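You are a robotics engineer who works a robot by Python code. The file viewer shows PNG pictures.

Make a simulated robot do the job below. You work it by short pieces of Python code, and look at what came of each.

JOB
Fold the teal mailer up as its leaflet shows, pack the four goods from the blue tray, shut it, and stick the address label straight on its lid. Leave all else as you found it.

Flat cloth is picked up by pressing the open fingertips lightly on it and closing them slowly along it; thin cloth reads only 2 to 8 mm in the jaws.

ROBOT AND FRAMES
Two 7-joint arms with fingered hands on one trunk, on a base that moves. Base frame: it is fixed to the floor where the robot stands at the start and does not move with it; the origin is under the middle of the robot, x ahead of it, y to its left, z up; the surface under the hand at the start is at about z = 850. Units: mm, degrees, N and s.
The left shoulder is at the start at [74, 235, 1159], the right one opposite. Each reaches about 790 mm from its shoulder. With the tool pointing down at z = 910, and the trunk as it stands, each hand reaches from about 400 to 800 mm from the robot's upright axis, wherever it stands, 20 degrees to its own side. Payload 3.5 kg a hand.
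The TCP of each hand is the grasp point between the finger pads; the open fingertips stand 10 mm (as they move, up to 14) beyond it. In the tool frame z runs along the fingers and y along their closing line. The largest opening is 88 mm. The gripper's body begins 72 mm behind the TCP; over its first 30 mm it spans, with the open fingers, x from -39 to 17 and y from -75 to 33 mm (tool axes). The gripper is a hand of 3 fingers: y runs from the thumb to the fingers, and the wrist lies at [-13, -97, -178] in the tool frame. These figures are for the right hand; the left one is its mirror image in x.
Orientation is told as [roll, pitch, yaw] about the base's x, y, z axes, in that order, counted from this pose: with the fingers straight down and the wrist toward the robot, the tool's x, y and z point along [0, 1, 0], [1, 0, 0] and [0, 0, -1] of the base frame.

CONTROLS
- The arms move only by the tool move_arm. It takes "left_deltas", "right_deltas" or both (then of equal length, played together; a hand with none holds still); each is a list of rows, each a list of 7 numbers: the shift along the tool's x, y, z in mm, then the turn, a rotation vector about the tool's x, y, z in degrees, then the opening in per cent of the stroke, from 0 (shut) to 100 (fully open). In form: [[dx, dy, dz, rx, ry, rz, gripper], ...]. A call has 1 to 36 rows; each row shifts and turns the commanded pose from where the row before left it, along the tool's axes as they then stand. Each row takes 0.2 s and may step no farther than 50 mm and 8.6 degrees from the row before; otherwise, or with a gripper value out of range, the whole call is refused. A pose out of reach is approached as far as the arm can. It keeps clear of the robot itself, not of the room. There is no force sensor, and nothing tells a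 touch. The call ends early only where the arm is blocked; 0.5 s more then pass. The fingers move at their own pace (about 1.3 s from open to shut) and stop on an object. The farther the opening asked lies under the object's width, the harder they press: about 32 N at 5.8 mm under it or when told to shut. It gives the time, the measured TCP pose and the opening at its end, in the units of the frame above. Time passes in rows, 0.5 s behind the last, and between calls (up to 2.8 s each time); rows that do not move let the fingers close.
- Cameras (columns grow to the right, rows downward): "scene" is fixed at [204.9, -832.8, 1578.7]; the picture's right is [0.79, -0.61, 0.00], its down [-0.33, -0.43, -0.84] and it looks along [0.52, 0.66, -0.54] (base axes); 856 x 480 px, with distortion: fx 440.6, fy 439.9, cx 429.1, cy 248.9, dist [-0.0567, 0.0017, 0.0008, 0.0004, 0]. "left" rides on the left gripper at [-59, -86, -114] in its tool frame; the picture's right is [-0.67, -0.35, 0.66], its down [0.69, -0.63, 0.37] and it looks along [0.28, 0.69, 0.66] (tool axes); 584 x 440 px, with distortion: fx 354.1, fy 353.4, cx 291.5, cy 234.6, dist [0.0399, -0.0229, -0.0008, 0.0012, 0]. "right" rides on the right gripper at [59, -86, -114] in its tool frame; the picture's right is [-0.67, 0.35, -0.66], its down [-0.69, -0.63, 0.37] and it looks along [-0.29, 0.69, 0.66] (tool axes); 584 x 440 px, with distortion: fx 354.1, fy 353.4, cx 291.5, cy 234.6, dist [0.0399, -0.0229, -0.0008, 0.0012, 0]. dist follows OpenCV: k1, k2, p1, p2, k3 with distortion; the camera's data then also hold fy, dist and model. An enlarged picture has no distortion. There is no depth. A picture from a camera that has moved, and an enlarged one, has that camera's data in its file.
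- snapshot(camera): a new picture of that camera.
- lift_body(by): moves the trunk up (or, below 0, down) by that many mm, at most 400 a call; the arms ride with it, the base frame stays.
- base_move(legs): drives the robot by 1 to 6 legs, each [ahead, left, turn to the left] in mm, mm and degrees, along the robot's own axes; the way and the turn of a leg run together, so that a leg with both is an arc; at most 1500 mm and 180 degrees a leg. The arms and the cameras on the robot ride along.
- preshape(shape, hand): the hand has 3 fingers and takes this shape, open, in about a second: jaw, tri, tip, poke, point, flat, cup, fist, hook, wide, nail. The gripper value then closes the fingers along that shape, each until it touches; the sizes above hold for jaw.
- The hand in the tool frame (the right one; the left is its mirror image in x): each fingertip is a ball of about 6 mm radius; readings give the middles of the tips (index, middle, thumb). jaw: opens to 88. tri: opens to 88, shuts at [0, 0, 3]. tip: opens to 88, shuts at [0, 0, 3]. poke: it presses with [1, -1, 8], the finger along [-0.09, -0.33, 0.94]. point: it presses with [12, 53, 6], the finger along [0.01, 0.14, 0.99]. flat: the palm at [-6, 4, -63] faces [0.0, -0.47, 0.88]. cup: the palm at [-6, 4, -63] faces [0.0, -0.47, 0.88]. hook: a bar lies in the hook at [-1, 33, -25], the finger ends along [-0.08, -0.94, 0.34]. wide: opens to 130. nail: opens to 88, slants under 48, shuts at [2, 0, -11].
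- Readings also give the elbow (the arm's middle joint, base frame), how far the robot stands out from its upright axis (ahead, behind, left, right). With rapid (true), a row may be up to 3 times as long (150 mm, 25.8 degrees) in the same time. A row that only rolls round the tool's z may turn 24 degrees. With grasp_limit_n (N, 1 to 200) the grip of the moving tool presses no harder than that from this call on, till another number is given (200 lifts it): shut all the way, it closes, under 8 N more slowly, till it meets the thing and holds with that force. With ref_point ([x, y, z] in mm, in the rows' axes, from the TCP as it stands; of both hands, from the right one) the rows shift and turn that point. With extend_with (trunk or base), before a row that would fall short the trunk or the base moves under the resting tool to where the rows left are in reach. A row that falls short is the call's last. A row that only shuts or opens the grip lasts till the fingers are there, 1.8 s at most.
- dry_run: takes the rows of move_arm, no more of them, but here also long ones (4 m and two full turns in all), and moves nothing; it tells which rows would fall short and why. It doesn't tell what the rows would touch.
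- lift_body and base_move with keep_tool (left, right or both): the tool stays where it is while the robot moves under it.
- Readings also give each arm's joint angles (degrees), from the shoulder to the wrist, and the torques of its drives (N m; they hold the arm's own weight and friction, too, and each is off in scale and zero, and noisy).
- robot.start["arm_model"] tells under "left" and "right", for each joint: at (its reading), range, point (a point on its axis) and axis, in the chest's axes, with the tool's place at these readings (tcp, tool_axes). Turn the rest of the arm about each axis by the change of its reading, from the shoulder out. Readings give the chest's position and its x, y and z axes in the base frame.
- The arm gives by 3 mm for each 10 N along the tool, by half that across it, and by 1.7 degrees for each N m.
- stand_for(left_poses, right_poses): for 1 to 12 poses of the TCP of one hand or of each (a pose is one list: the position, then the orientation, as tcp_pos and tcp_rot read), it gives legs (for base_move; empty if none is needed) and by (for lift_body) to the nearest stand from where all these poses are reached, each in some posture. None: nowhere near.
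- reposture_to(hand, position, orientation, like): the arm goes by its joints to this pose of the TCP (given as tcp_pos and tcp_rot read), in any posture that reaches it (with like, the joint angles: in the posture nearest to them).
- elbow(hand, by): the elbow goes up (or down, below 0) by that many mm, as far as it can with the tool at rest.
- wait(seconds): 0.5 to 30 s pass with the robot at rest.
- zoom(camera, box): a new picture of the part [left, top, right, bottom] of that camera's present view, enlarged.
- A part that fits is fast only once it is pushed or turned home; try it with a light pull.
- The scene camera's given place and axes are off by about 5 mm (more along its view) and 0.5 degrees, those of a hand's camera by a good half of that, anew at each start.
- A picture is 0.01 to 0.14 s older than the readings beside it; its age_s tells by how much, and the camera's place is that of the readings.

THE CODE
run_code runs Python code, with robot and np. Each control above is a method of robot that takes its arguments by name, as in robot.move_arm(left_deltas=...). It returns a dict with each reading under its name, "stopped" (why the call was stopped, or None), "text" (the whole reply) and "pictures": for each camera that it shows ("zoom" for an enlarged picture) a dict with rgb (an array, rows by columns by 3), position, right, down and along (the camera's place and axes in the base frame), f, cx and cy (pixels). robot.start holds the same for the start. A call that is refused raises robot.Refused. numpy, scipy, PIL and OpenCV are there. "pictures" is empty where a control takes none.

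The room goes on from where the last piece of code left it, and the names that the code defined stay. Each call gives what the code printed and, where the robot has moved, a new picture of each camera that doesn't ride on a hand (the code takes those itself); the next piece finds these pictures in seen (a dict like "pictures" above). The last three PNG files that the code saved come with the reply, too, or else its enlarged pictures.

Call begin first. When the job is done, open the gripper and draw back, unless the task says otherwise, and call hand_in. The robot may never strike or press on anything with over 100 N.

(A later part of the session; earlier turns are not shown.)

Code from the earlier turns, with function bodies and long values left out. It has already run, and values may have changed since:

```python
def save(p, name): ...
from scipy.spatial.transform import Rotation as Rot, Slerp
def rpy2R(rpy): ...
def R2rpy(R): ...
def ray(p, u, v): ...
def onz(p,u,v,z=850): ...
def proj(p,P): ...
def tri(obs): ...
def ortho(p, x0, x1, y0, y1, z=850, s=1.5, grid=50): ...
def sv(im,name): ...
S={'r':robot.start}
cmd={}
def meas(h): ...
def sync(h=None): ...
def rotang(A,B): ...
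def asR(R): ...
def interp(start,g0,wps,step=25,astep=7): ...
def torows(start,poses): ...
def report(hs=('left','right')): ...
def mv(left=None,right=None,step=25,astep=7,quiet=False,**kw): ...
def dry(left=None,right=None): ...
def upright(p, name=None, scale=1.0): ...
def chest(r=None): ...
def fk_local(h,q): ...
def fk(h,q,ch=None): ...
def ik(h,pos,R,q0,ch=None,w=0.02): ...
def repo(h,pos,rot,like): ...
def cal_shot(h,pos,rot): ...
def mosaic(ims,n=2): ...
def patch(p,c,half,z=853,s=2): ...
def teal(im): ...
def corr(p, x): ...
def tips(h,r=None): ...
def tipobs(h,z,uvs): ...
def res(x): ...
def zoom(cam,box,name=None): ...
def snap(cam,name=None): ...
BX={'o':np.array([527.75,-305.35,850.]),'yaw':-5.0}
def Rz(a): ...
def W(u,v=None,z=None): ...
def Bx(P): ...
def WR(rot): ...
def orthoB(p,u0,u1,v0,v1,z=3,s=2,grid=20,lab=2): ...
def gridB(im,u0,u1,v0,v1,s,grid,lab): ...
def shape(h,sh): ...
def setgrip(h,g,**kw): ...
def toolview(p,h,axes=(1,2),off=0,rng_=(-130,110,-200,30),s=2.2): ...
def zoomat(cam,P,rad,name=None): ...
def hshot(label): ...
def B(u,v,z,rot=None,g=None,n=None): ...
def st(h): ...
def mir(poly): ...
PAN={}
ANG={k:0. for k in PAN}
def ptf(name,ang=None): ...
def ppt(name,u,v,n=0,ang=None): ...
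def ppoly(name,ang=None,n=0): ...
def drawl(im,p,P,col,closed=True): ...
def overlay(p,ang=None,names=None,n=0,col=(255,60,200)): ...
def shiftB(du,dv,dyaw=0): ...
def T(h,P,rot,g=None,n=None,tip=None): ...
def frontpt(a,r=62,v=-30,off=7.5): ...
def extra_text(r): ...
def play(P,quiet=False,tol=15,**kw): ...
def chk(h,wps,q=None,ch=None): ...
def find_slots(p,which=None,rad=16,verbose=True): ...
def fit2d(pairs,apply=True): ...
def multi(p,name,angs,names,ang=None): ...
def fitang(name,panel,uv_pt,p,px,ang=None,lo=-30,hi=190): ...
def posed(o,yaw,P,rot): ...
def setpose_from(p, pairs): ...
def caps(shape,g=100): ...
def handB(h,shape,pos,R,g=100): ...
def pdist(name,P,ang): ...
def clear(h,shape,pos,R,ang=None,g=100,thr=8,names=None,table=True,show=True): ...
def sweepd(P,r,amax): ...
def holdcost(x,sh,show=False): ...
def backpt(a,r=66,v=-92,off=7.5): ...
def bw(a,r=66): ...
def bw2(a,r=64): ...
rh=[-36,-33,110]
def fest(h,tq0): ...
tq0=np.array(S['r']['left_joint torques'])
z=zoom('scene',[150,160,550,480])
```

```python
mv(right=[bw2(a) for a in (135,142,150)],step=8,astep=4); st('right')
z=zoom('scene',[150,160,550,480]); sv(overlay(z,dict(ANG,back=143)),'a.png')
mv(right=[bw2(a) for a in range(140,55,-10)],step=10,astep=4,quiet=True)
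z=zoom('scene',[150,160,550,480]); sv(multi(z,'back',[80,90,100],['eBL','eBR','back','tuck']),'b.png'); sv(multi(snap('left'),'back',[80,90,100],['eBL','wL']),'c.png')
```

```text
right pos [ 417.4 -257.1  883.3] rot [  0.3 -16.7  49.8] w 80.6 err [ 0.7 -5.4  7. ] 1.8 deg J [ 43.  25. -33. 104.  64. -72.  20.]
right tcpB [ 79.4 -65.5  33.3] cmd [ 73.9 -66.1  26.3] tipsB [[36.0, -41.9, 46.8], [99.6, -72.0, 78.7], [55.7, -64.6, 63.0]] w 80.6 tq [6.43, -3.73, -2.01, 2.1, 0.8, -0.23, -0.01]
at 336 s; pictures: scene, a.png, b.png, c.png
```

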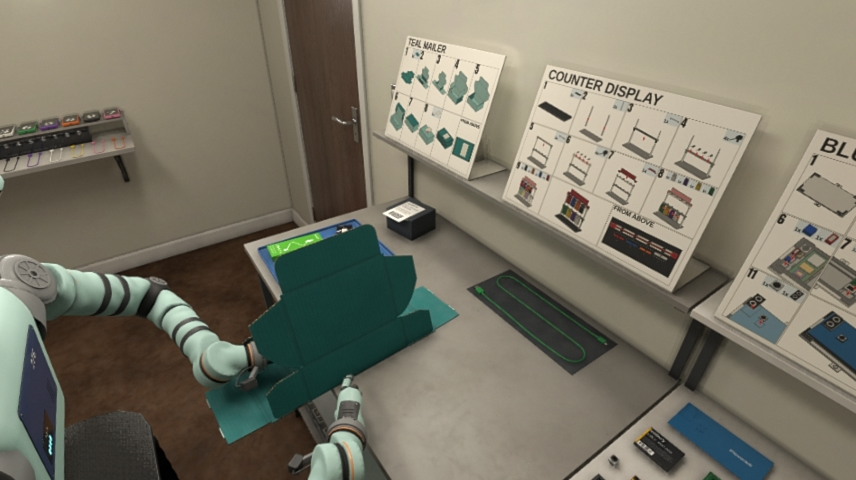

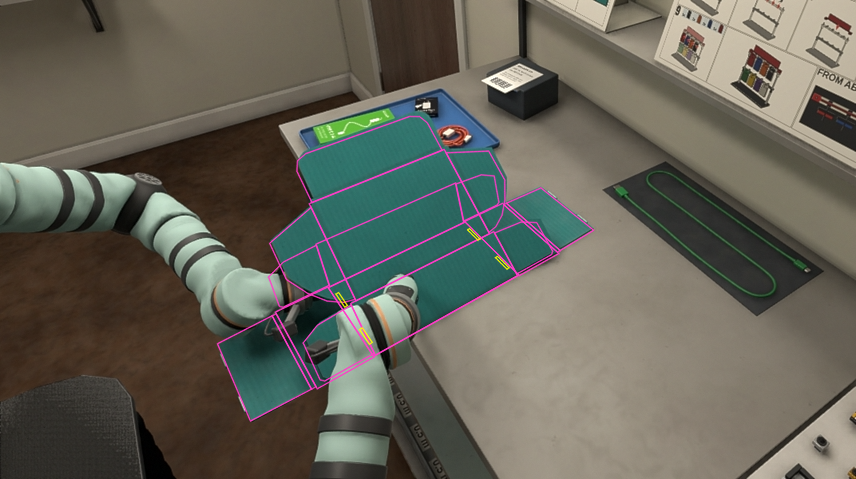

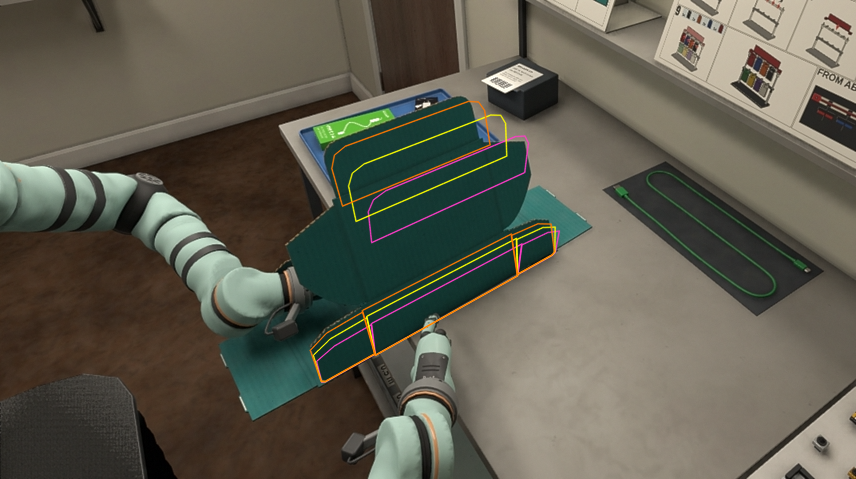

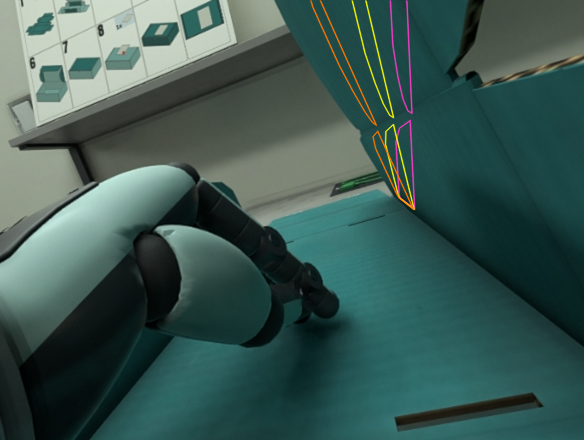

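```python
zoom('scene',[190,300,340,450],'a.png')
sv(multi(snap('right'),'back',[90,100,110],['eBR','wR','back']),'b.png')
st('left')
```

```text
left tcpB [  2.  -54.   14.8] cmd [  2.1 -52.6   4.5] tipsB [[7.4, -57.0, 14.3], [-5.3, -49.0, 10.6], [-0.7, -50.6, 18.0]] w 0.0 tq [-1.4, 4.52, -2.68, -3.27, 4.04, 1.14, -0.42]
at 336 s; pictures: a.png, b.png
```

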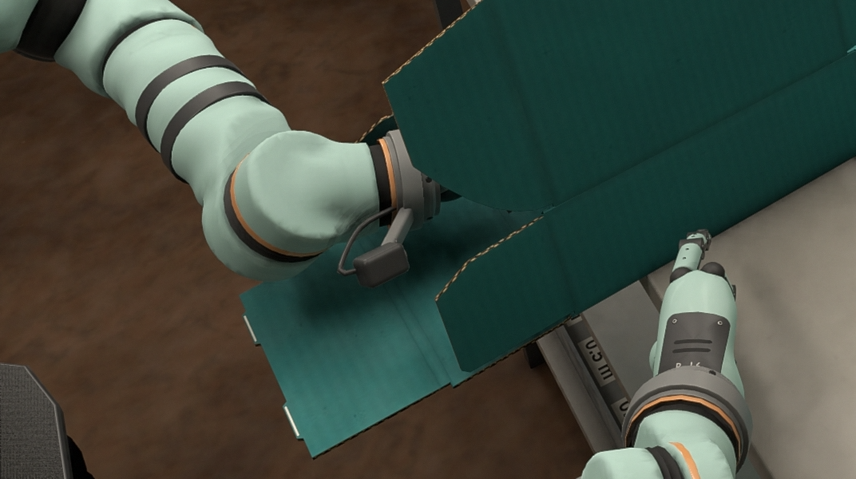

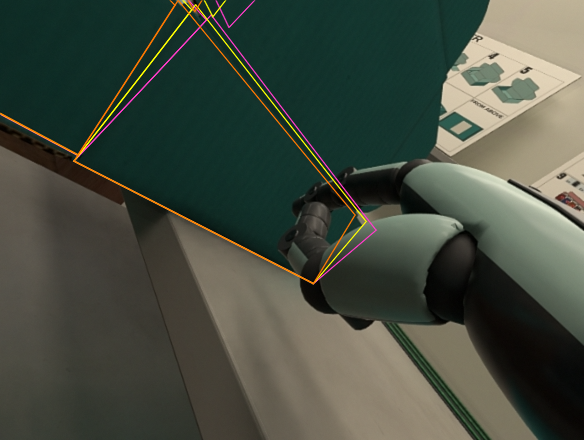

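```python
ANG['back']=103
mv(right=[T('right',[190,-120,90],[0,-20,140]),B(200,-120,330,[0,-15,140])],quiet=True)
shape('right','jaw'); setgrip('right',65)
def lidpose(b,ratio=0.8,uf=355,dz=0):
    a=dict(ANG,back=b,lid=ANG['lid']-ratio*(ANG['back']-b))
    P=ppt('tuck',uf,-15,8,a); lean=90-(b+a['lid'])
    R=Rot.from_euler('y',lean*0.6,degrees=True).as_matrix()@rpy2R([0,-5,155])
    return T('right',P+[0,0,dz],R,tip=[-2,34,3]),a
w0,_=lidpose(105,dz=70); ws=[lidpose(b) for b in (105,98,90,83,77)]
for w,a in ws: clear('right','jaw',w[0],w[1],a,g=65)
chk('right',[w0]+[w for w,a in ws]); _=dry(right=[w0]+[w for w,a in ws])
```

```text
idx1-tuck -8 | idx2-tuck -8 | idx3-tuck -3 | mid2-tuck -3 | mid3-tuck -2 | mid1-tuck -2
    idx1-tuck -7 | idx2-tuck -7 | mid3-tuck -2 | idx3-tuck -2 | mid2-tuck -0 | mid1-tuck 1
    idx1-tuck -4 | idx2-tuck -4 | mid3-tuck -2 | idx3-tuck -0 | mid2-tuck 1 | mid1-tuck 4
    mid3-tuck -2 | idx1-tuck -1 | idx2-tuck -1 | idx3-tuck 1 | mid2-tuck 2 | mid1-tuck 7
    mid3-tuck -2 | idx1-tuck 2 | idx2-tuck 2 | idx3-tuck 2 | mid2-tuck 3
   right [ 24. -31. 340.] err 0.1 J [ 107.   24.  -44.   62.  120. -107.   25.] elbow [ 259. -469. 1227.] wrist [ 416. -278. 1374.] d 533
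   right [ 24. -31. 270.] err 0.0 J [  98.   25.  -45.   71.  112. -101.   25.] elbow [ 265. -487. 1178.] wrist [ 416. -278. 1304.] d 511
   right [ 76. -31. 277.] err 0.0 J [ 90.  34. -39.  79. 115. -98.  22.] elbow [ 256. -543. 1155.] wrist [ 416. -354. 1300.] d 488
   right [137. -31. 272.] err 0.0 J [ 80.  41. -30.  85. 119. -95.  15.] elbow [ 235. -595. 1120.] wrist [ 417. -439. 1278.] d 472
   right [188. -31. 257.] err 0.0 J [ 70.  45. -22.  86. 124. -93.   8.] elbow [ 210. -628. 1086.] wrist [ 417. -509. 1245.] d 468
   right [228. -31. 236.] err 0.0 J [ 62.  46. -15.  85. 128. -92.  -0.] elbow [ 187. -646. 1056.] wrist [ 418. -565. 1207.] d 472
every row is in reach
right fingertips at the last pose, as now bent (base frame): [[462.0, -377.0, 1096.0], [476.0, -380.0, 1095.0], [441.0, -429.0, 1071.0]]
at 342 s; pictures: scene
```

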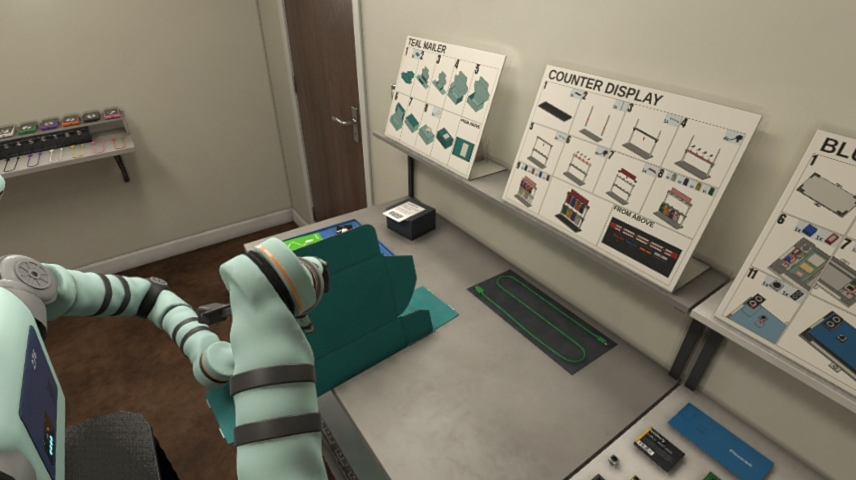

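```python
off=Rz(BX['yaw'])@np.array([-12,0,0])
mv(right=[(w0[0]+off,w0[1]),(ws[0][0][0]+off,ws[0][0][1])],quiet=True)
mv(right=[w for w,a in ws[1:4]],step=15)
pl=snap('left'); a=multi(pl,'back',[70,80,90],['eBL']); sv(mosaic([a,overlay(snap('right'),ws[3][1])]),'a.png')
```

```text
right pos [ 452.4 -366.4 1108. ] rot [  6.  -17.4  64. ] w 59.0 err [ 0.1 -1.3  0.8] 0.2 deg J [ 72.  49. -27.  88. 126. -88.   6.]
at 349 s; pictures: scene, a.png
```

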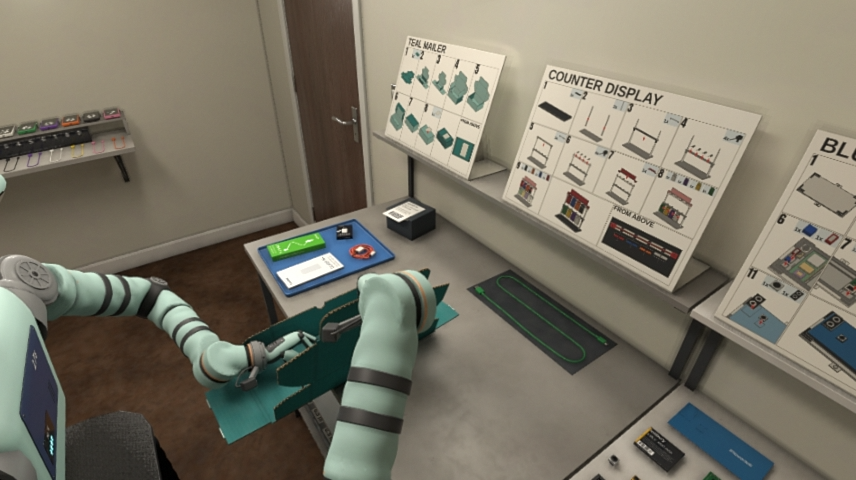

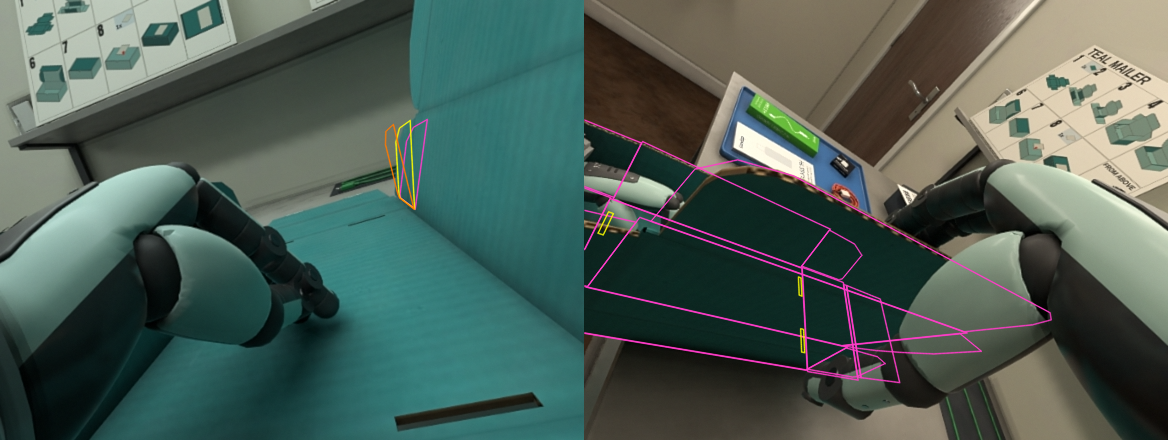

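```python
def lview(angs=(80,90,100),base=None):
    z=zoom('left',[320,0,500,230]); 
    return multi(z,'back',angs,['eBL','wL'],base)
a=lview((75,85,95),dict(ANG,lid=-15))
mv(right=[ws[2][0],ws[1][0],(ws[0][0][0],ws[0][0][1])],step=15,quiet=True)
b=lview((85,95,105)); sv(mosaic([a,b]),'a.png')
```

```text
at 352 s; pictures: scene, a.png
```

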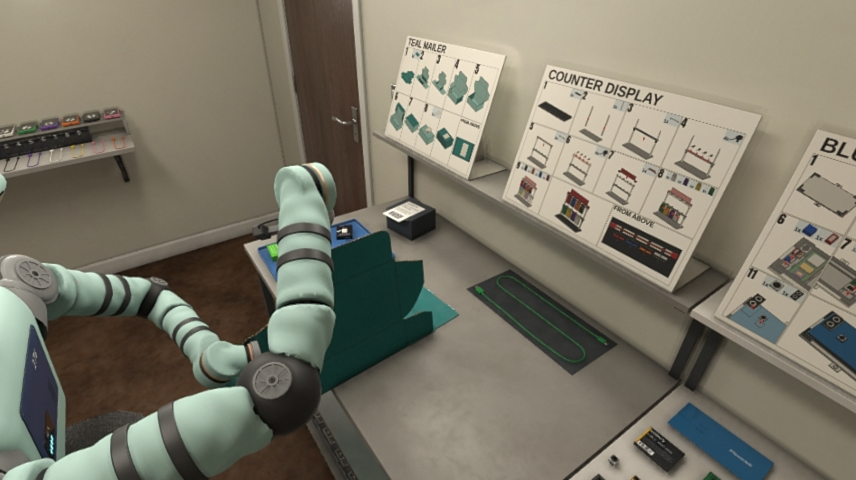

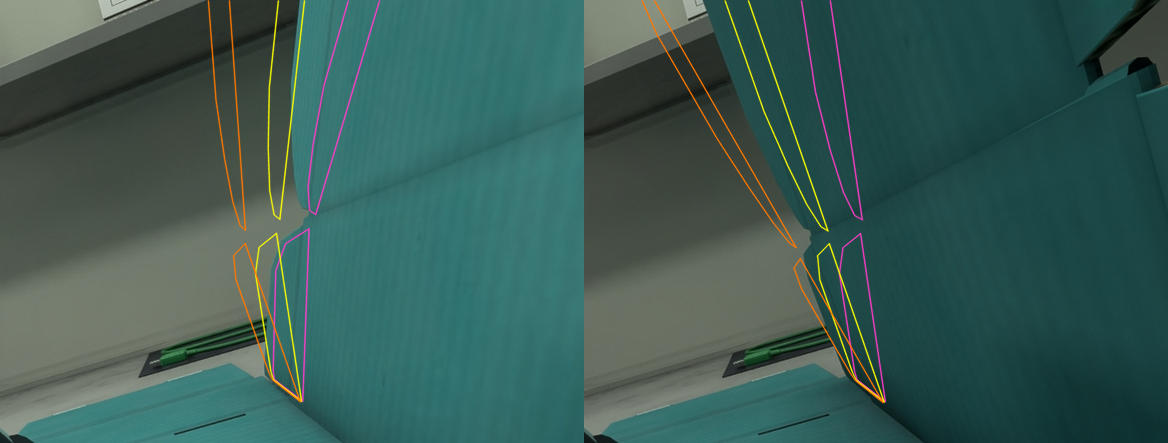

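```python
ANG['back']=97.5
path=[lidpose(b,0.3)[0] for b in (97,90,82,74,68)]
mv(right=path,step=15,quiet=True); a=lview((60,70,80),dict(ANG,lid=-10))
mv(right=path[::-1][1:]+[lidpose(101,0.3)[0]],step=15,quiet=True)
b=lview((80,90,100)); sv(mosaic([a,b]),'a.png')
```

```text
at 360 s; pictures: scene, a.png
```

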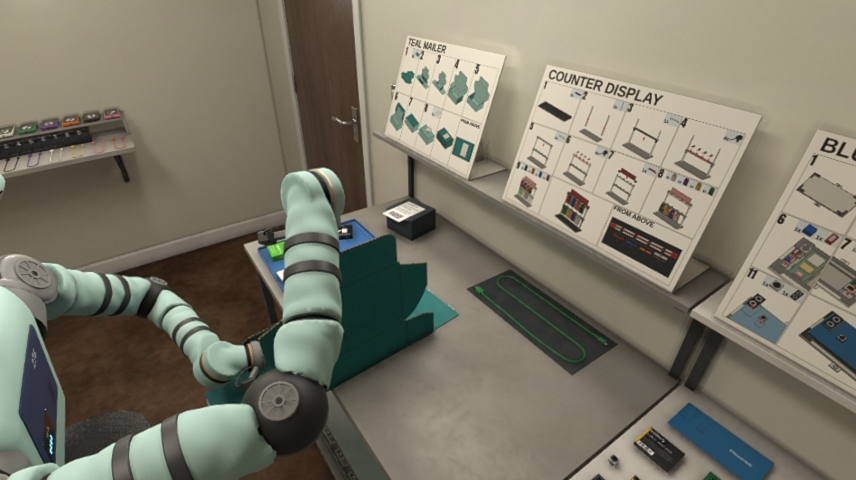

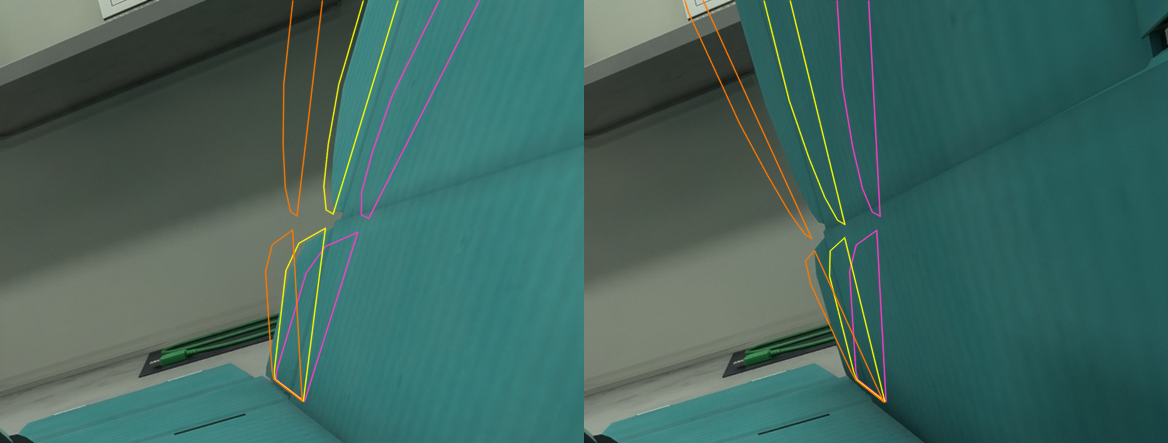

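```python
ANG['back']=97.5
path=[lidpose(b,0.3)[0] for b in (95,88,80,72,66,61)]
mv(right=path,step=15,quiet=True)
mv(right=path[::-1][1:]+[lidpose(98,0.3)[0]],step=15,quiet=True)
b=lview((80,90,100)); 
p,R=cmd['right']; mv(right=[(p+[0,0,60],R),(np.array([330,-520,1150.]),rpy2R([0,-10,20]))],quiet=True)
z=zoom('scene',[150,160,550,480]); sv(mosaic([b,multi(z,'back',[80,90,100],['tuck','eBR'])]),'a.png')
```

```text
at 372 s; pictures: scene, a.png
```

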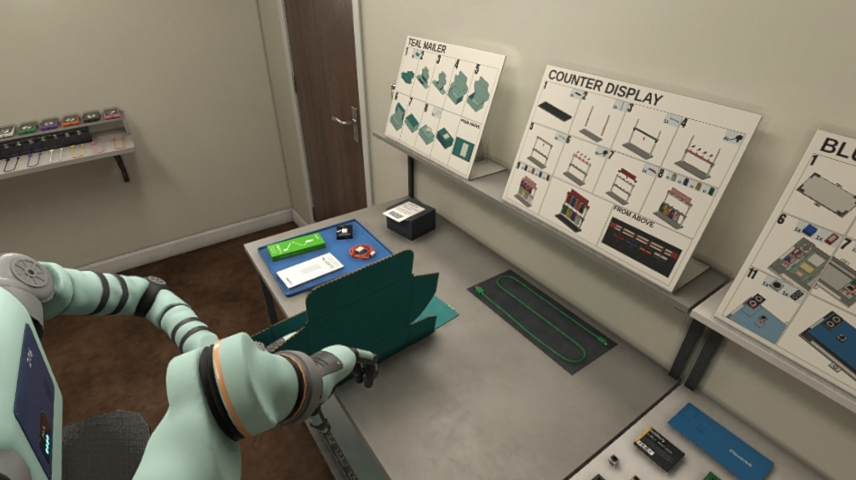

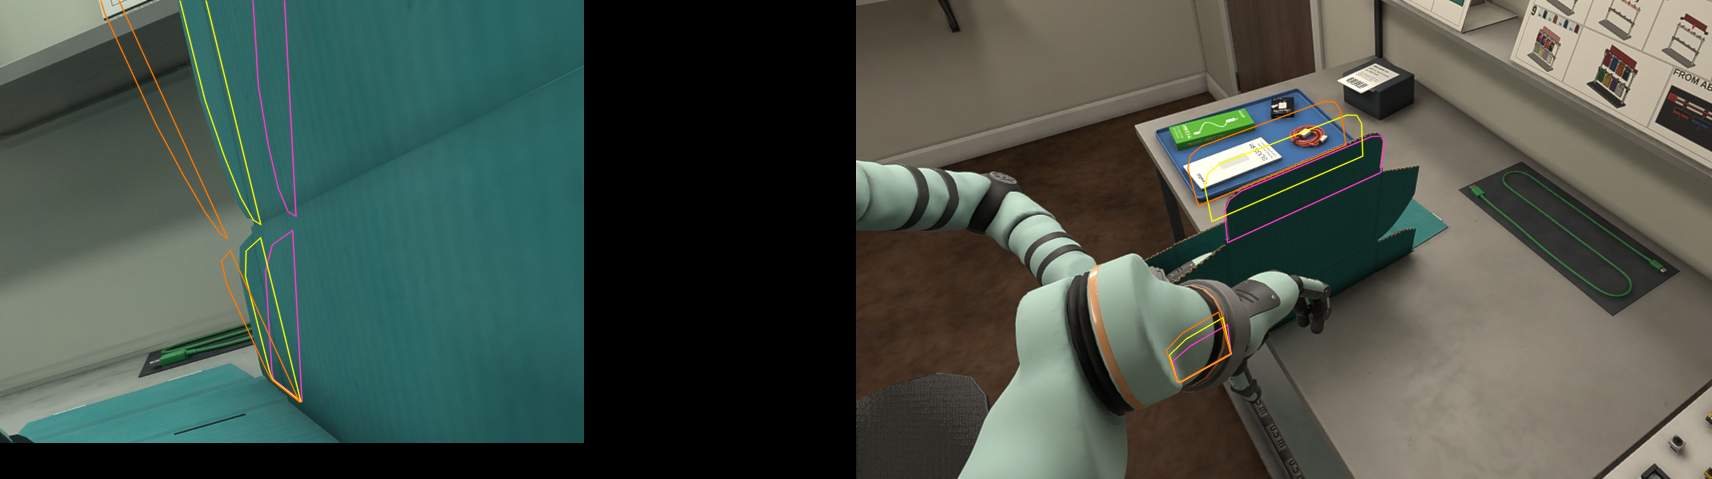

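```python
sv(lview((70,80,90)),'a.png')
```

```text
at 372 s; pictures: a.png
```

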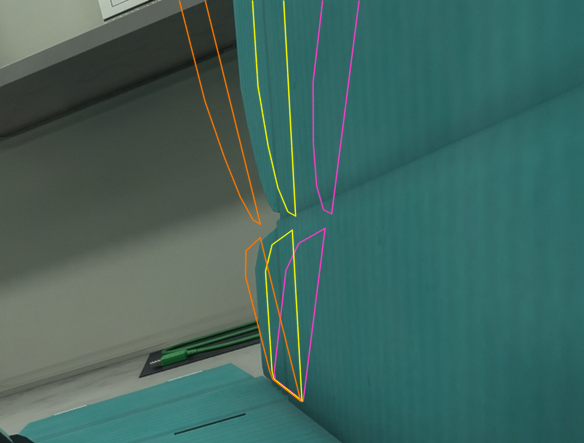

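```python
ANG['back']=81
mv(right=[(np.array([340,-480,1000.]),rpy2R([0,-25,35]))],quiet=True)
shape('right','point')
mv(right=[T('right',[200,-80,70],[0,-35,140]),bw2(60)],quiet=True)
def pushback(amax):
    mv(right=[bw2(a) for a in list(range(70,int(amax)-4,10))+[amax]],step=10,astep=4,quiet=True); st('right')
    mv(right=[bw2(a) for a in range(int(amax)-10,55,-12)],step=14,astep=4,quiet=True)
pushback(126); sv(lview((80,90,100)),'a.png')
```

```text
right tcpB [ 94.  -64.3  38.9] cmd [ 92.8 -65.1  39. ] tipsB [[49.3, -39.5, 59.8], [116.1, -72.7, 82.0], [72.2, -64.1, 68.7]] w 80.6 tq [11.57, 1.33, 5.1, 4.27, 0.28, 0.63, 0.1]
at 383 s; pictures: scene, a.png
```

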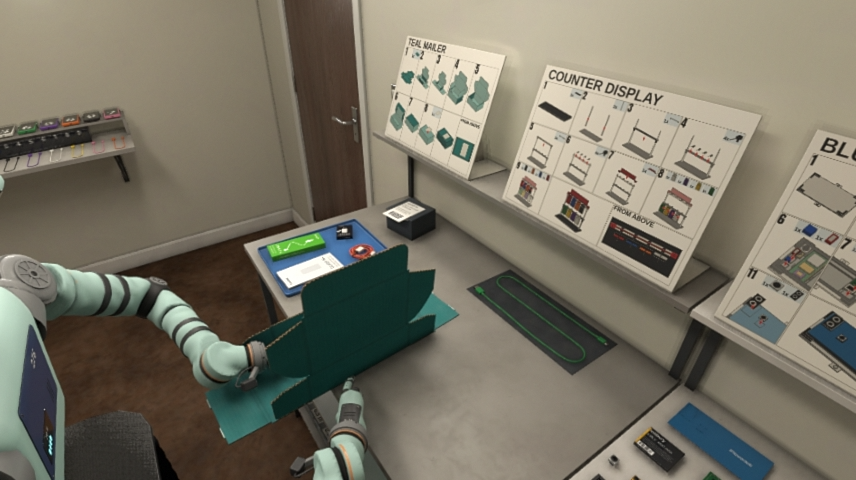

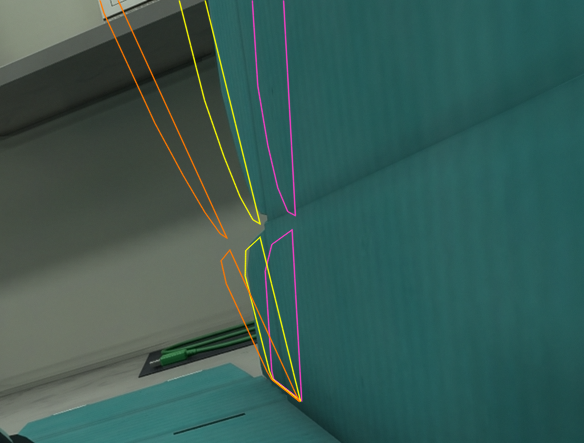

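```python
pushback(130); sv(lview((80,90,100)),'a.png')
```

```text
right tcpB [ 91.2 -64.6  38.3] cmd [ 89.4 -65.4  38.1] tipsB [[47.2, -41.3, 55.2], [112.4, -72.5, 81.9], [68.8, -64.1, 67.7]] w 80.4 tq [11.53, -0.05, 5.25, 4.31, 0.25, 0.74, 0.15]
at 388 s; pictures: scene, a.png
```

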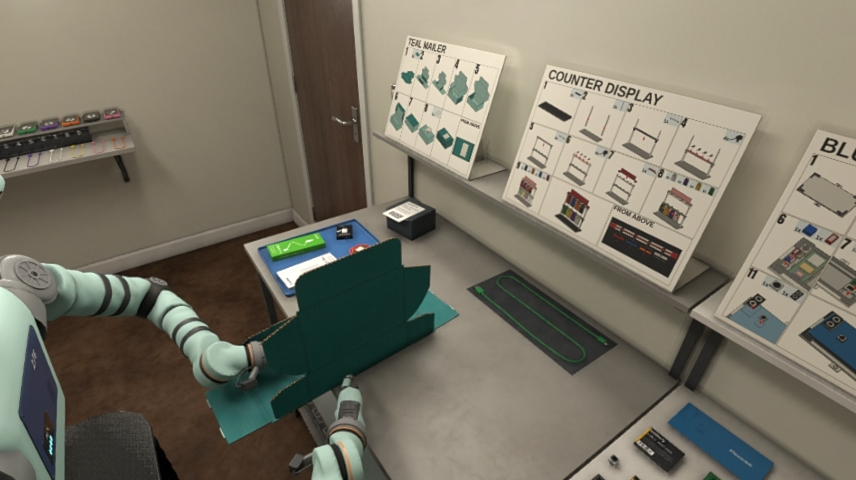

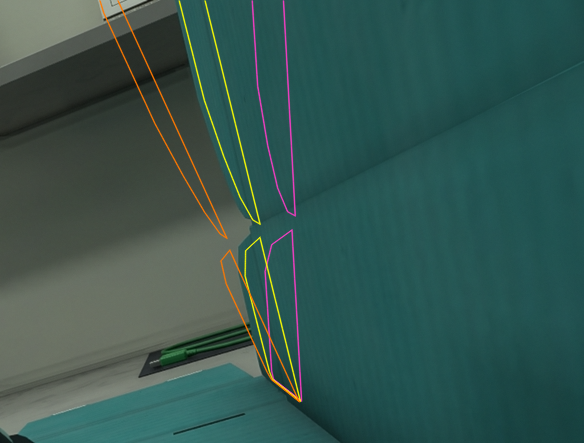

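```python
ANG['back']=89
mv(right=[T('right',[230,-120,90],[0,-30,135]),(np.array([300,-620,1020.]),rpy2R([0,-5,15]))],quiet=True)
mv(left=[T('left',[3,-50,25],rh,tip=[0,1,3]),T('left',[-10,-55,130],rh,tip=[0,1,3])],quiet=True)
mv(left=[B(-95,-10,160,[0,-12,30],40)])
z=zoom('scene',[150,160,550,480]); pl=snap('left'); fit2d(find_slots(pl)+find_slots(z)); sv(mosaic([overlay(z),overlay(pl)]),'a.png')
```

```text
left pos [ 473.3  -83.  1008.5] rot [  0.  -11.9 -59.8] w 34.2 err [ 1.5 -0.6 -1.5] 0.2 deg J [ 92.  77. -86. 101. 129. -37. -17.]
(1, 1) 0.95 [-1.5  2.5]
(-1, 1) 0.28 [-3.2  1.8]
code29:9: RuntimeWarning: divide by zero encountered in divide
  g=im.astype(np.float32)[...,1]; t=t/max(np.median(teal(im)),.05)+np.clip(1-g/np.median(g),0,1)
code29:9: RuntimeWarning: invalid value encountered in divide
  g=im.astype(np.float32)[...,1]; t=t/max(np.median(teal(im)),.05)+np.clip(1-g/np.median(g),0,1)
(1, -1) 0.00 [12.2 11.2]
(-1, -1) 0.00 [12.2 11.2]
(1, 1) 0.08 [-3.5  2.2]
(-1, 1) 0.44 [11.8  7.8]
(1, -1) 0.28 [4.2 9.2]
(-1, -1) 0.22 [-11.8  11.2]
shift [-1.5  2.5] turn 0.00 res 0.0 -> [ 484.9 -175.8  850. ] -89.66
at 396 s; pictures: scene, a.png
```

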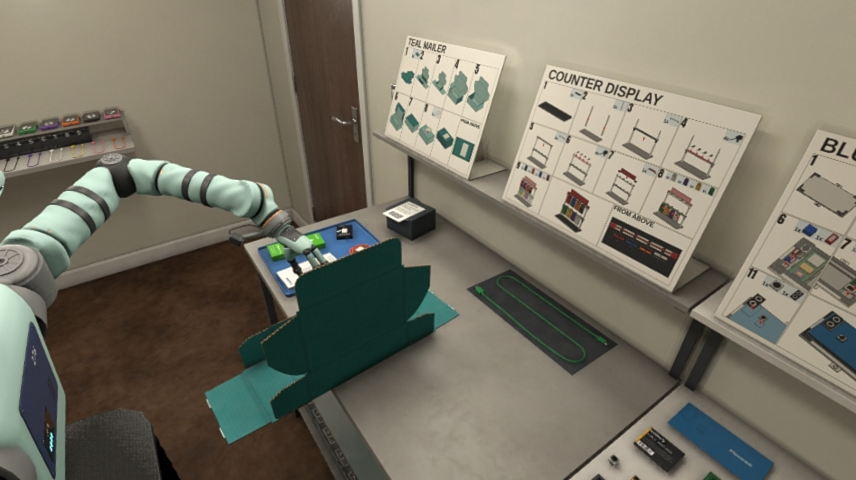

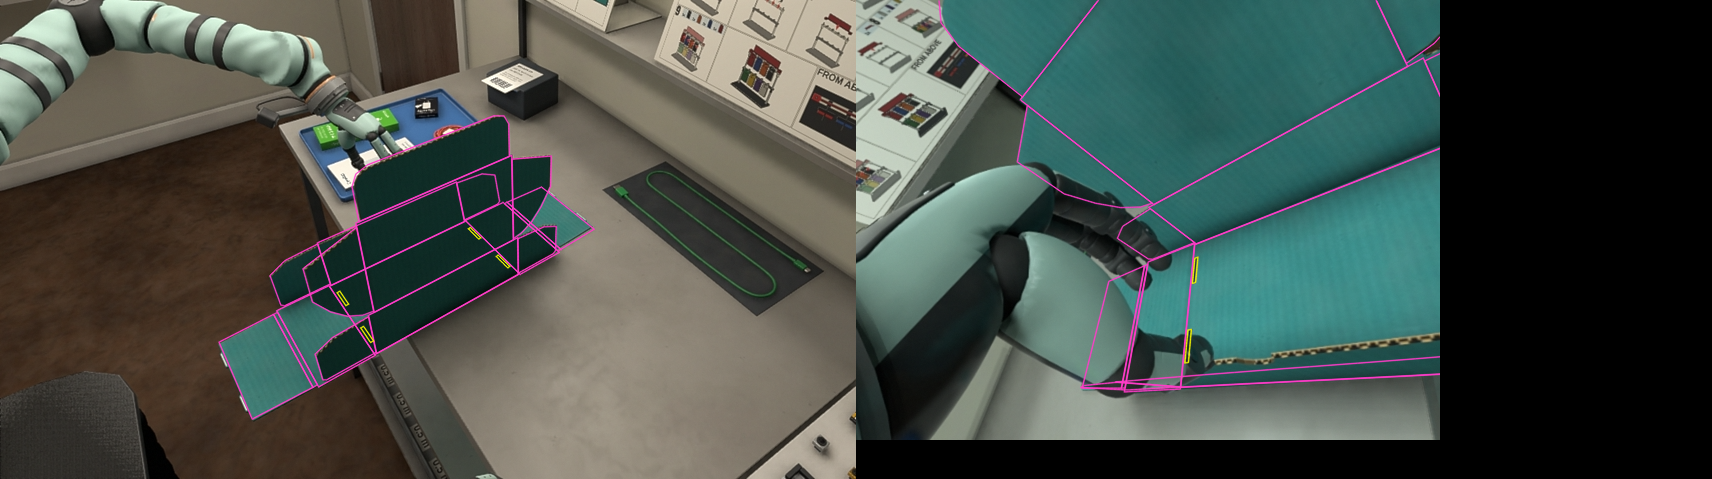

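```python
ANG['front']=82
gp=ppt('front',-79-38,0,0); rg=[0,-8,0]
w1=[B(gp[0]-9,0,gp[2]+70,rg),B(gp[0],0,gp[2],rg)]
w2=[posed((485,-235),-85,gp,rg),posed((478,-280),-65,gp,rg),posed((470,-290),-45,gp,rg)]
_=dry(left=w1+w2)
mv(left=w1,quiet=True); setgrip('left',0); st('left')
mv(left=w2,step=12,astep=3)
BX['o']=np.array([470,-290,850.]); BX['yaw']=-45
z=zoom('scene',[150,160,550,480]); sv(overlay(z),'a.png')
```

```text
every row is in reach
left fingertips at the last pose, as now bent (base frame): [[424.0, -250.0, 888.0], [434.0, -240.0, 887.0], [394.0, -213.0, 882.0]]
left tcpB [-84.5  -0.4  38.3] cmd [-84.3  -0.   39.1] tipsB [[-81.7, -5.2, 35.5], [-81.7, 6.0, 36.9], [-90.6, -0.1, 35.4]] w 1.6 tq [13.34, 6.24, 6.53, 0.65, 0.34, 0.27, -0.04]
left pos [ 410.1 -230.2  887.1] rot [  0.   -7.9 -44.9] w 0.2 err [-0.3  0.2 -2. ] 0.1 deg J [ 82.  52. -82. 113.  56. -53.  71.]
at 404 s; pictures: scene, a.png
```

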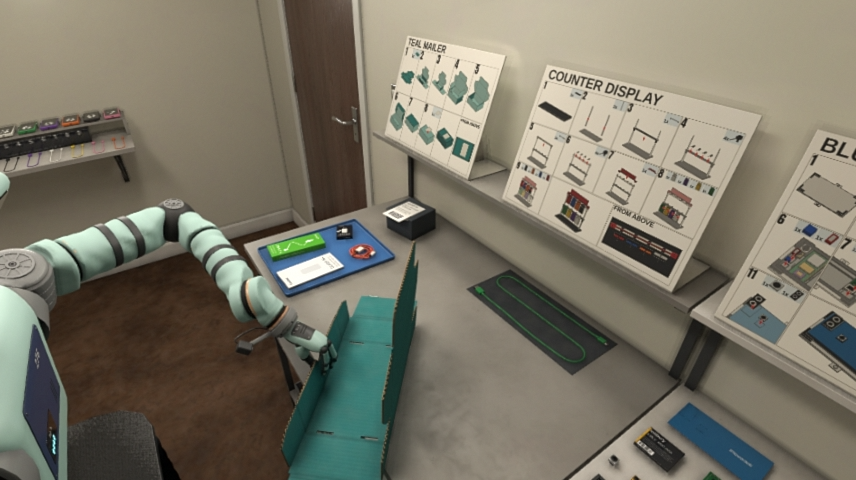

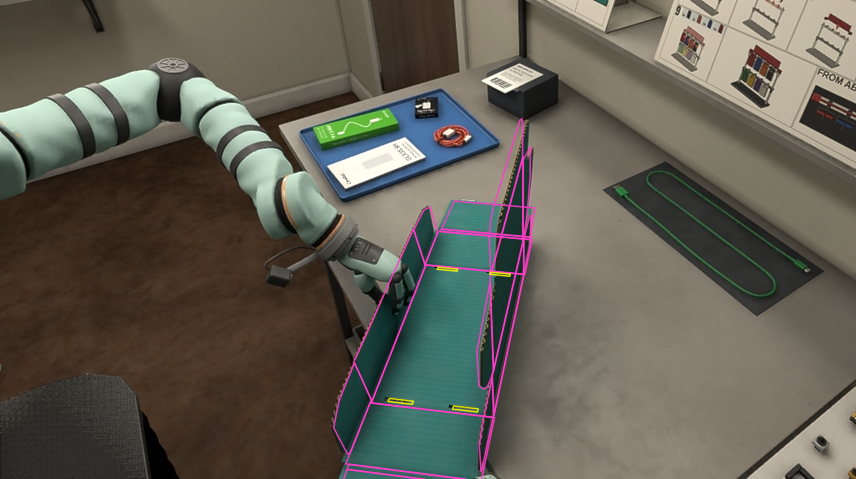

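```python
w2=[posed((465,-290),-25,gp,rg),posed((462,-290),-2.5,gp,rg)]
mv(left=w2,step=12,astep=3)
setgrip('left',35)
BX['o']=np.array([462,-290,850.]); BX['yaw']=-3
mv(left=[B(gp[0]-9,0,gp[2]+75),B(-60,60,170,[0,0,-40])])
z=zoom('scene',[240,240,540,480]); pl=snap('left'); fit2d(find_slots(z)); sv(mosaic([overlay(z),overlay(pl)]),'a.png')
```

```text
left pos [ 377.6 -285.6  888.6] rot [ 0.1 -7.9 -2.8] w 0.2 err [-0.2  0.7 -0.5] 0.3 deg J [  83.   27.  -80.  110.   70. -115.  140.]
left pos [ 407.5 -226.6 1019.7] rot [  0.1  -0.3 -43.2] w 31.1 err [ 2.3  0.3 -0.3] 0.4 deg J [ 82.  48. -54. 112.  92. -88.  66.]
(1, 1) 0.88 [-4.2 -1.5]
(-1, 1) 0.79 [-4.2 -0.5]
(1, -1) 0.96 [-6.8 -2.2]
(-1, -1) 0.93 [-6.8 -0.8]
shift [-5.5 -1.2] turn -0.67 res 0.4 -> [ 456.4 -291.   850. ] -3.67
at 412 s; pictures: scene, a.png
```

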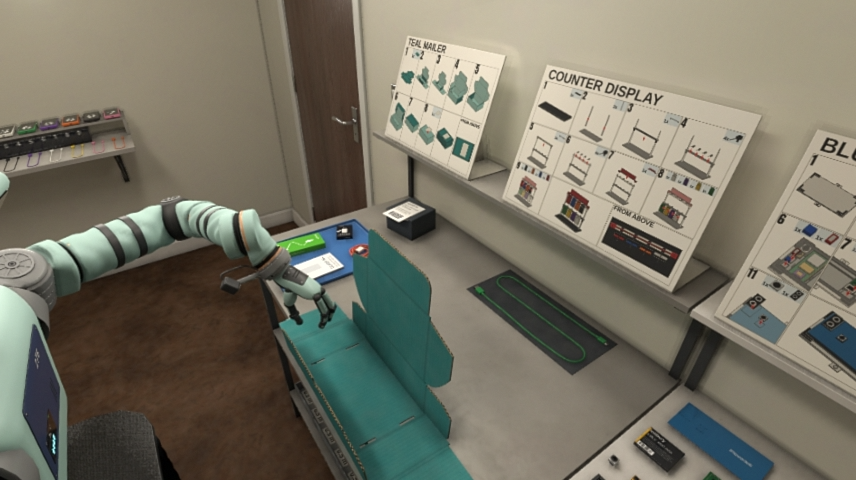

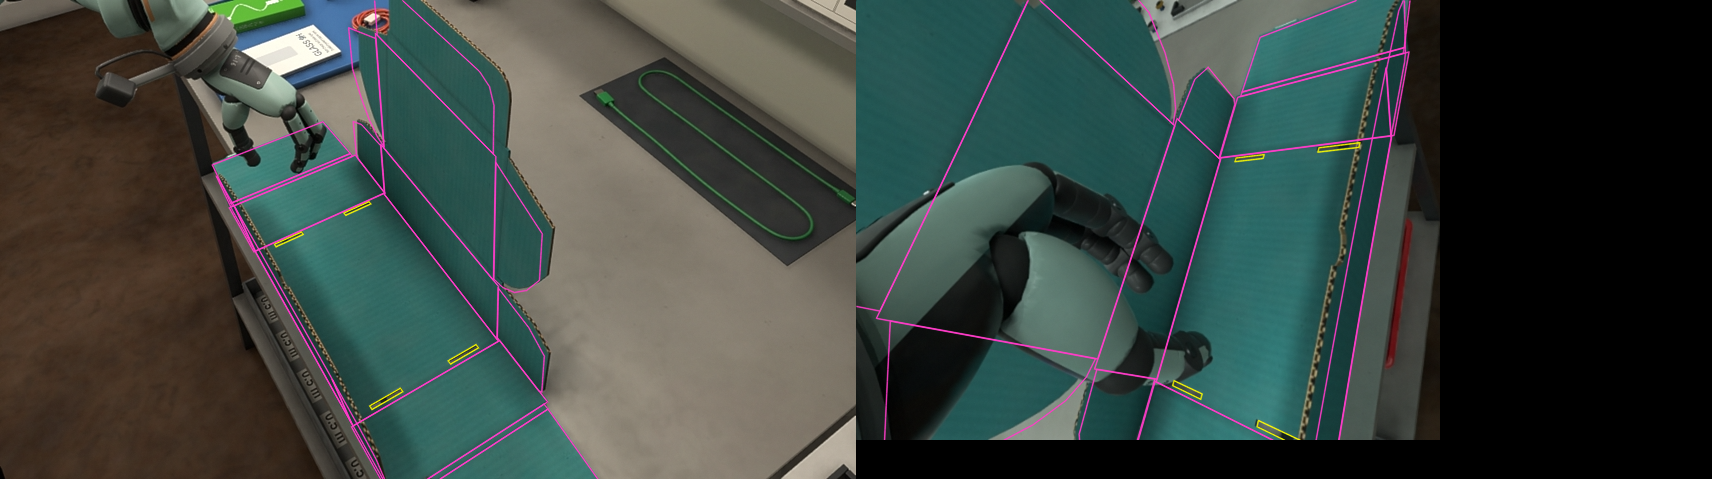

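```python
z=zoom('left',[300,0,584,215]); a=multi(z,'front',[80,90,100],['eFR','front']); a=multi(dict(z,rgb=a),'back',[80,90],['eBR'])
z2=zoom('scene',[270,300,470,480]); b=multi(z2,'front',[80,90,100],['eFL','eFR']); b=multi(dict(z2,rgb=b),'back',[80,90],['eBR','eBL'])
sv(mosaic([a,b]),'a.png')
```

```text
at 412 s; pictures: a.png
```

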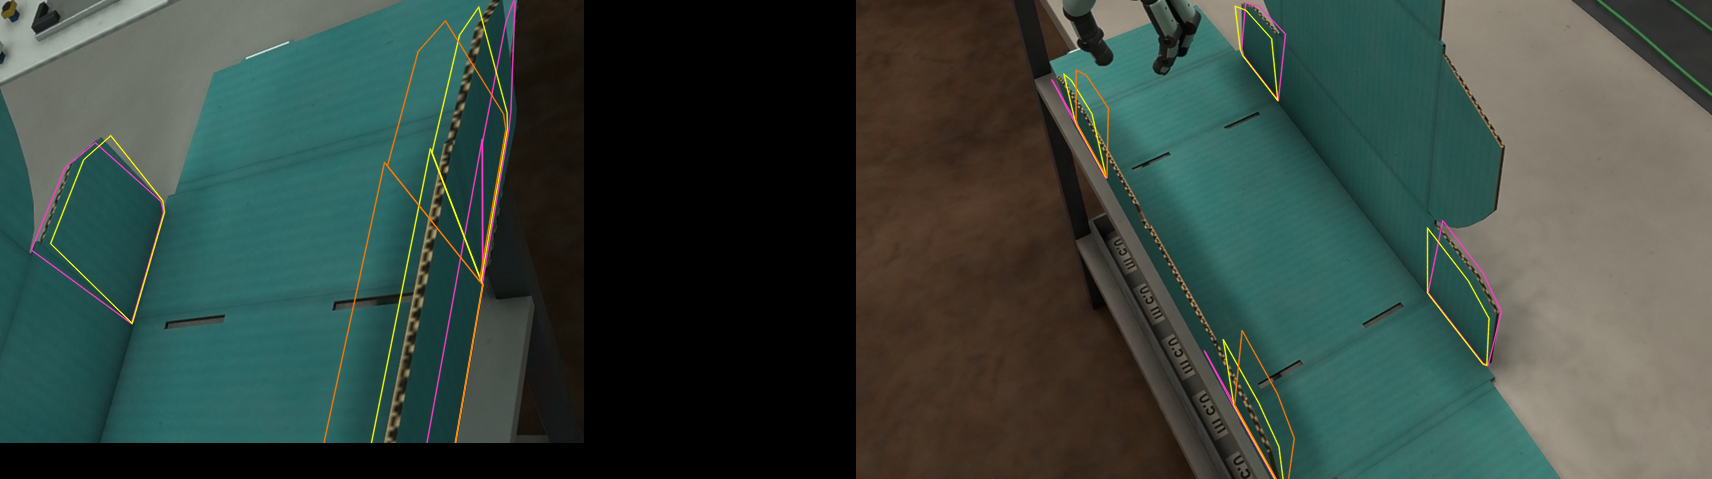

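```python
ANG['front']=87; ANG['back']=84
r=robot.base_move(legs=[[65,-25,0]],keep_tool='left'); S['r']=r; sync(); print(r['robot x, y, heading'])
SG={'right':-1,'left':1}; SD={'right':'R','left':'L'}
def earw(h,fb,e,r=55,hh=52,off=7.5):
    sg=SG[h]; name='e'+fb+SD[h]; a=dict(ANG,**{name:e})
    P=ppt(name,(79+hh)*(1 if fb=='B' else -1),sg*(120+r),-off,a)
    if fb=='F': rot=[0,np.interp(e,[0,90],[-5,0]),-sg*np.interp(e,[0,125],[55,95])]
    else: rot=[0,np.interp(e,[0,90],[-22,-3]),-sg*np.interp(e,[0,125],[97,62])]
    return T(h,P,rot),a
for fb in 'FB':
    for e in (-15,0,30,60,90,110,130):
        w,a=earw('right',fb,e); print(fb,e,end=''); clear('right','point',w[0],w[1],a)
    chk('right',[earw('right',fb,e)[0] for e in (-15,60,130)])
hold=B(8,25,5,[0,0,-72]); clear('left','jaw',hold[0],hold[1],dict(ANG,eFR=130,eBR=130),thr=25,table=False,names=[k for k in PAN if k!='base']); chk('left',[hold])
```

```text
[-32.1, -253.8, -3.9]
F -15    idx2-eFR -1 | idx3-eFR -1
F 0    idx2-eFR 0 | idx3-eFR 0
F 30    idx3-eFR 0 | idx2-eFR 2
F 60    idx3-eFR -0 | idx2-eFR 2
F 90    idx3-eFR 0 | idx2-eFR 3
F 110    idx3-eFR 0 | idx2-eFR 4
F 130    idx3-eFR 0 | idx2-eFR 4
   right [-124. -221.   48.] err 0.1 J [ 31.  92. -40. 137.  87. -38.  12.] elbow [  69. -799. 1147.] wrist [ 258. -599. 1066.] d 269
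   right [ -41. -208.   54.] err 0.1 J [ 48.  73. -43. 113. 117. -65. -16.] elbow [ 151. -770. 1088.] wrist [ 380. -596. 1079.] d 373
   right [ -19. -142.   56.] err 0.0 J [ 61.  58. -49. 100. 126. -82. -26.] elbow [ 225. -715. 1068.] wrist [ 443. -528. 1084.] d 421
B -15    idx2-eBR -2 | idx3-eBR -2 | th3-eBR 6
B 0    idx3-eBR -0 | idx2-eBR 0
B 30    idx3-eBR 0 | idx2-eBR 3
B 60    idx3-eBR 0 | idx2-eBR 4
B 90    idx3-eBR 0 | idx2-eBR 4
B 110    idx3-eBR 0 | idx2-eBR 4
B 130    idx3-eBR 0 | idx2-eBR 4
   right [ 123. -219.   31.] err 7.2 J [  75.   31.  -26.   13.  145. -120.  -65.] elbow [ 309. -590. 1076.] wrist [ 578. -670. 1013.] d 590
   right [  43. -207.   49.] err 0.2 J [ 46.  48. -21.  86. 123. -93. -27.] elbow [ 199. -701.  999.] wrist [ 470. -625. 1059.] d 470
   right [  23. -143.   55.] err 0.1 J [ 45.  45. -26. 104.  97. -87.   8.] elbow [ 203. -688.  986.] wrist [ 426. -532. 1078.] d 408
    cam-front 22
   left [ 8. 25.  5.] err 0.1 J [ 62.  39. -54.  96.  91. -69.   8.] elbow [ 313.   80. 1018.] wrist [ 454. -170. 1033.] d 435
at 414 s; pictures: scene
```

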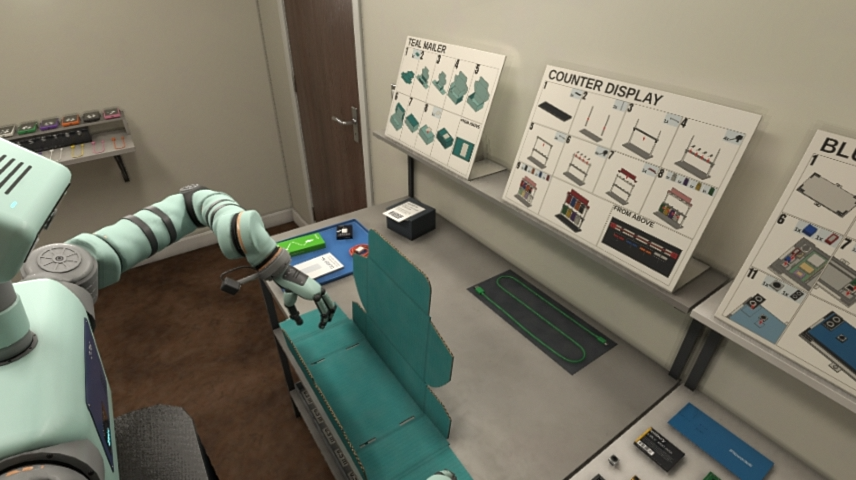

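```python
setgrip('left',100)
mv(left=[B(8,25,140,[0,0,-72]),B(8,25,22),B(8,25,6,None,None,4)],quiet=True); st('left')
w0=earw('right','F',-15)[0]
mv(right=[(w0[0]+[0,0,70],w0[1]),w0]); 
def foldear(h,fb,emax,e0=-5,back_to=60):
    mv(**{h:[earw(h,fb,e)[0] for e in list(np.arange(e0,emax-5,12))+[emax]]},step=12,astep=6,quiet=True); st(h)
    z=zoom('scene',[270,280,500,480]); a=overlay(z,dict(ANG,**{'e'+fb+SD[h]:emax}),names=['base','e'+fb+SD[h]])
    mv(**{h:[earw(h,fb,e)[0] for e in np.arange(emax-12,back_to-1,-12)]},step=14,astep=7,quiet=True)
    return a
a=foldear('right','F',127)
b=multi(snap('left'),'eFR',[70,80,90],['eFR']); sv(mosaic([a,b]),'a.png')
```

```text
left tcpB [ 6.8 24.7 11.7] cmd [ 8. 25.  6.] tipsB [[17.3, -23.8, 10.1], [30.7, -20.2, 9.9], [-8.9, 72.3, 10.3]] w 82.5 tq [8.55, 3.57, 2.74, 0.04, -0.44, -0.71, -0.09]
right pos [ 317.6 -501.6  899.5] rot [ 0.  -4.9 51.6] w 0.0 err [-0.9  2.   1.8] 0.3 deg J [ 23.  90. -30. 137.  90. -43.  11.]
right tcpB [ -16.7 -144.4   57. ] cmd [ -17.3 -144.7   56. ] tipsB [[-33.0, -91.0, 57.1], [-8.6, -149.4, 105.2], [-32.9, -119.5, 79.0]] w 0.0 tq [11.74, 4.21, 6.55, 2.28, 0.53, 0.57, 0.12]
at 432 s; pictures: scene, a.png
```

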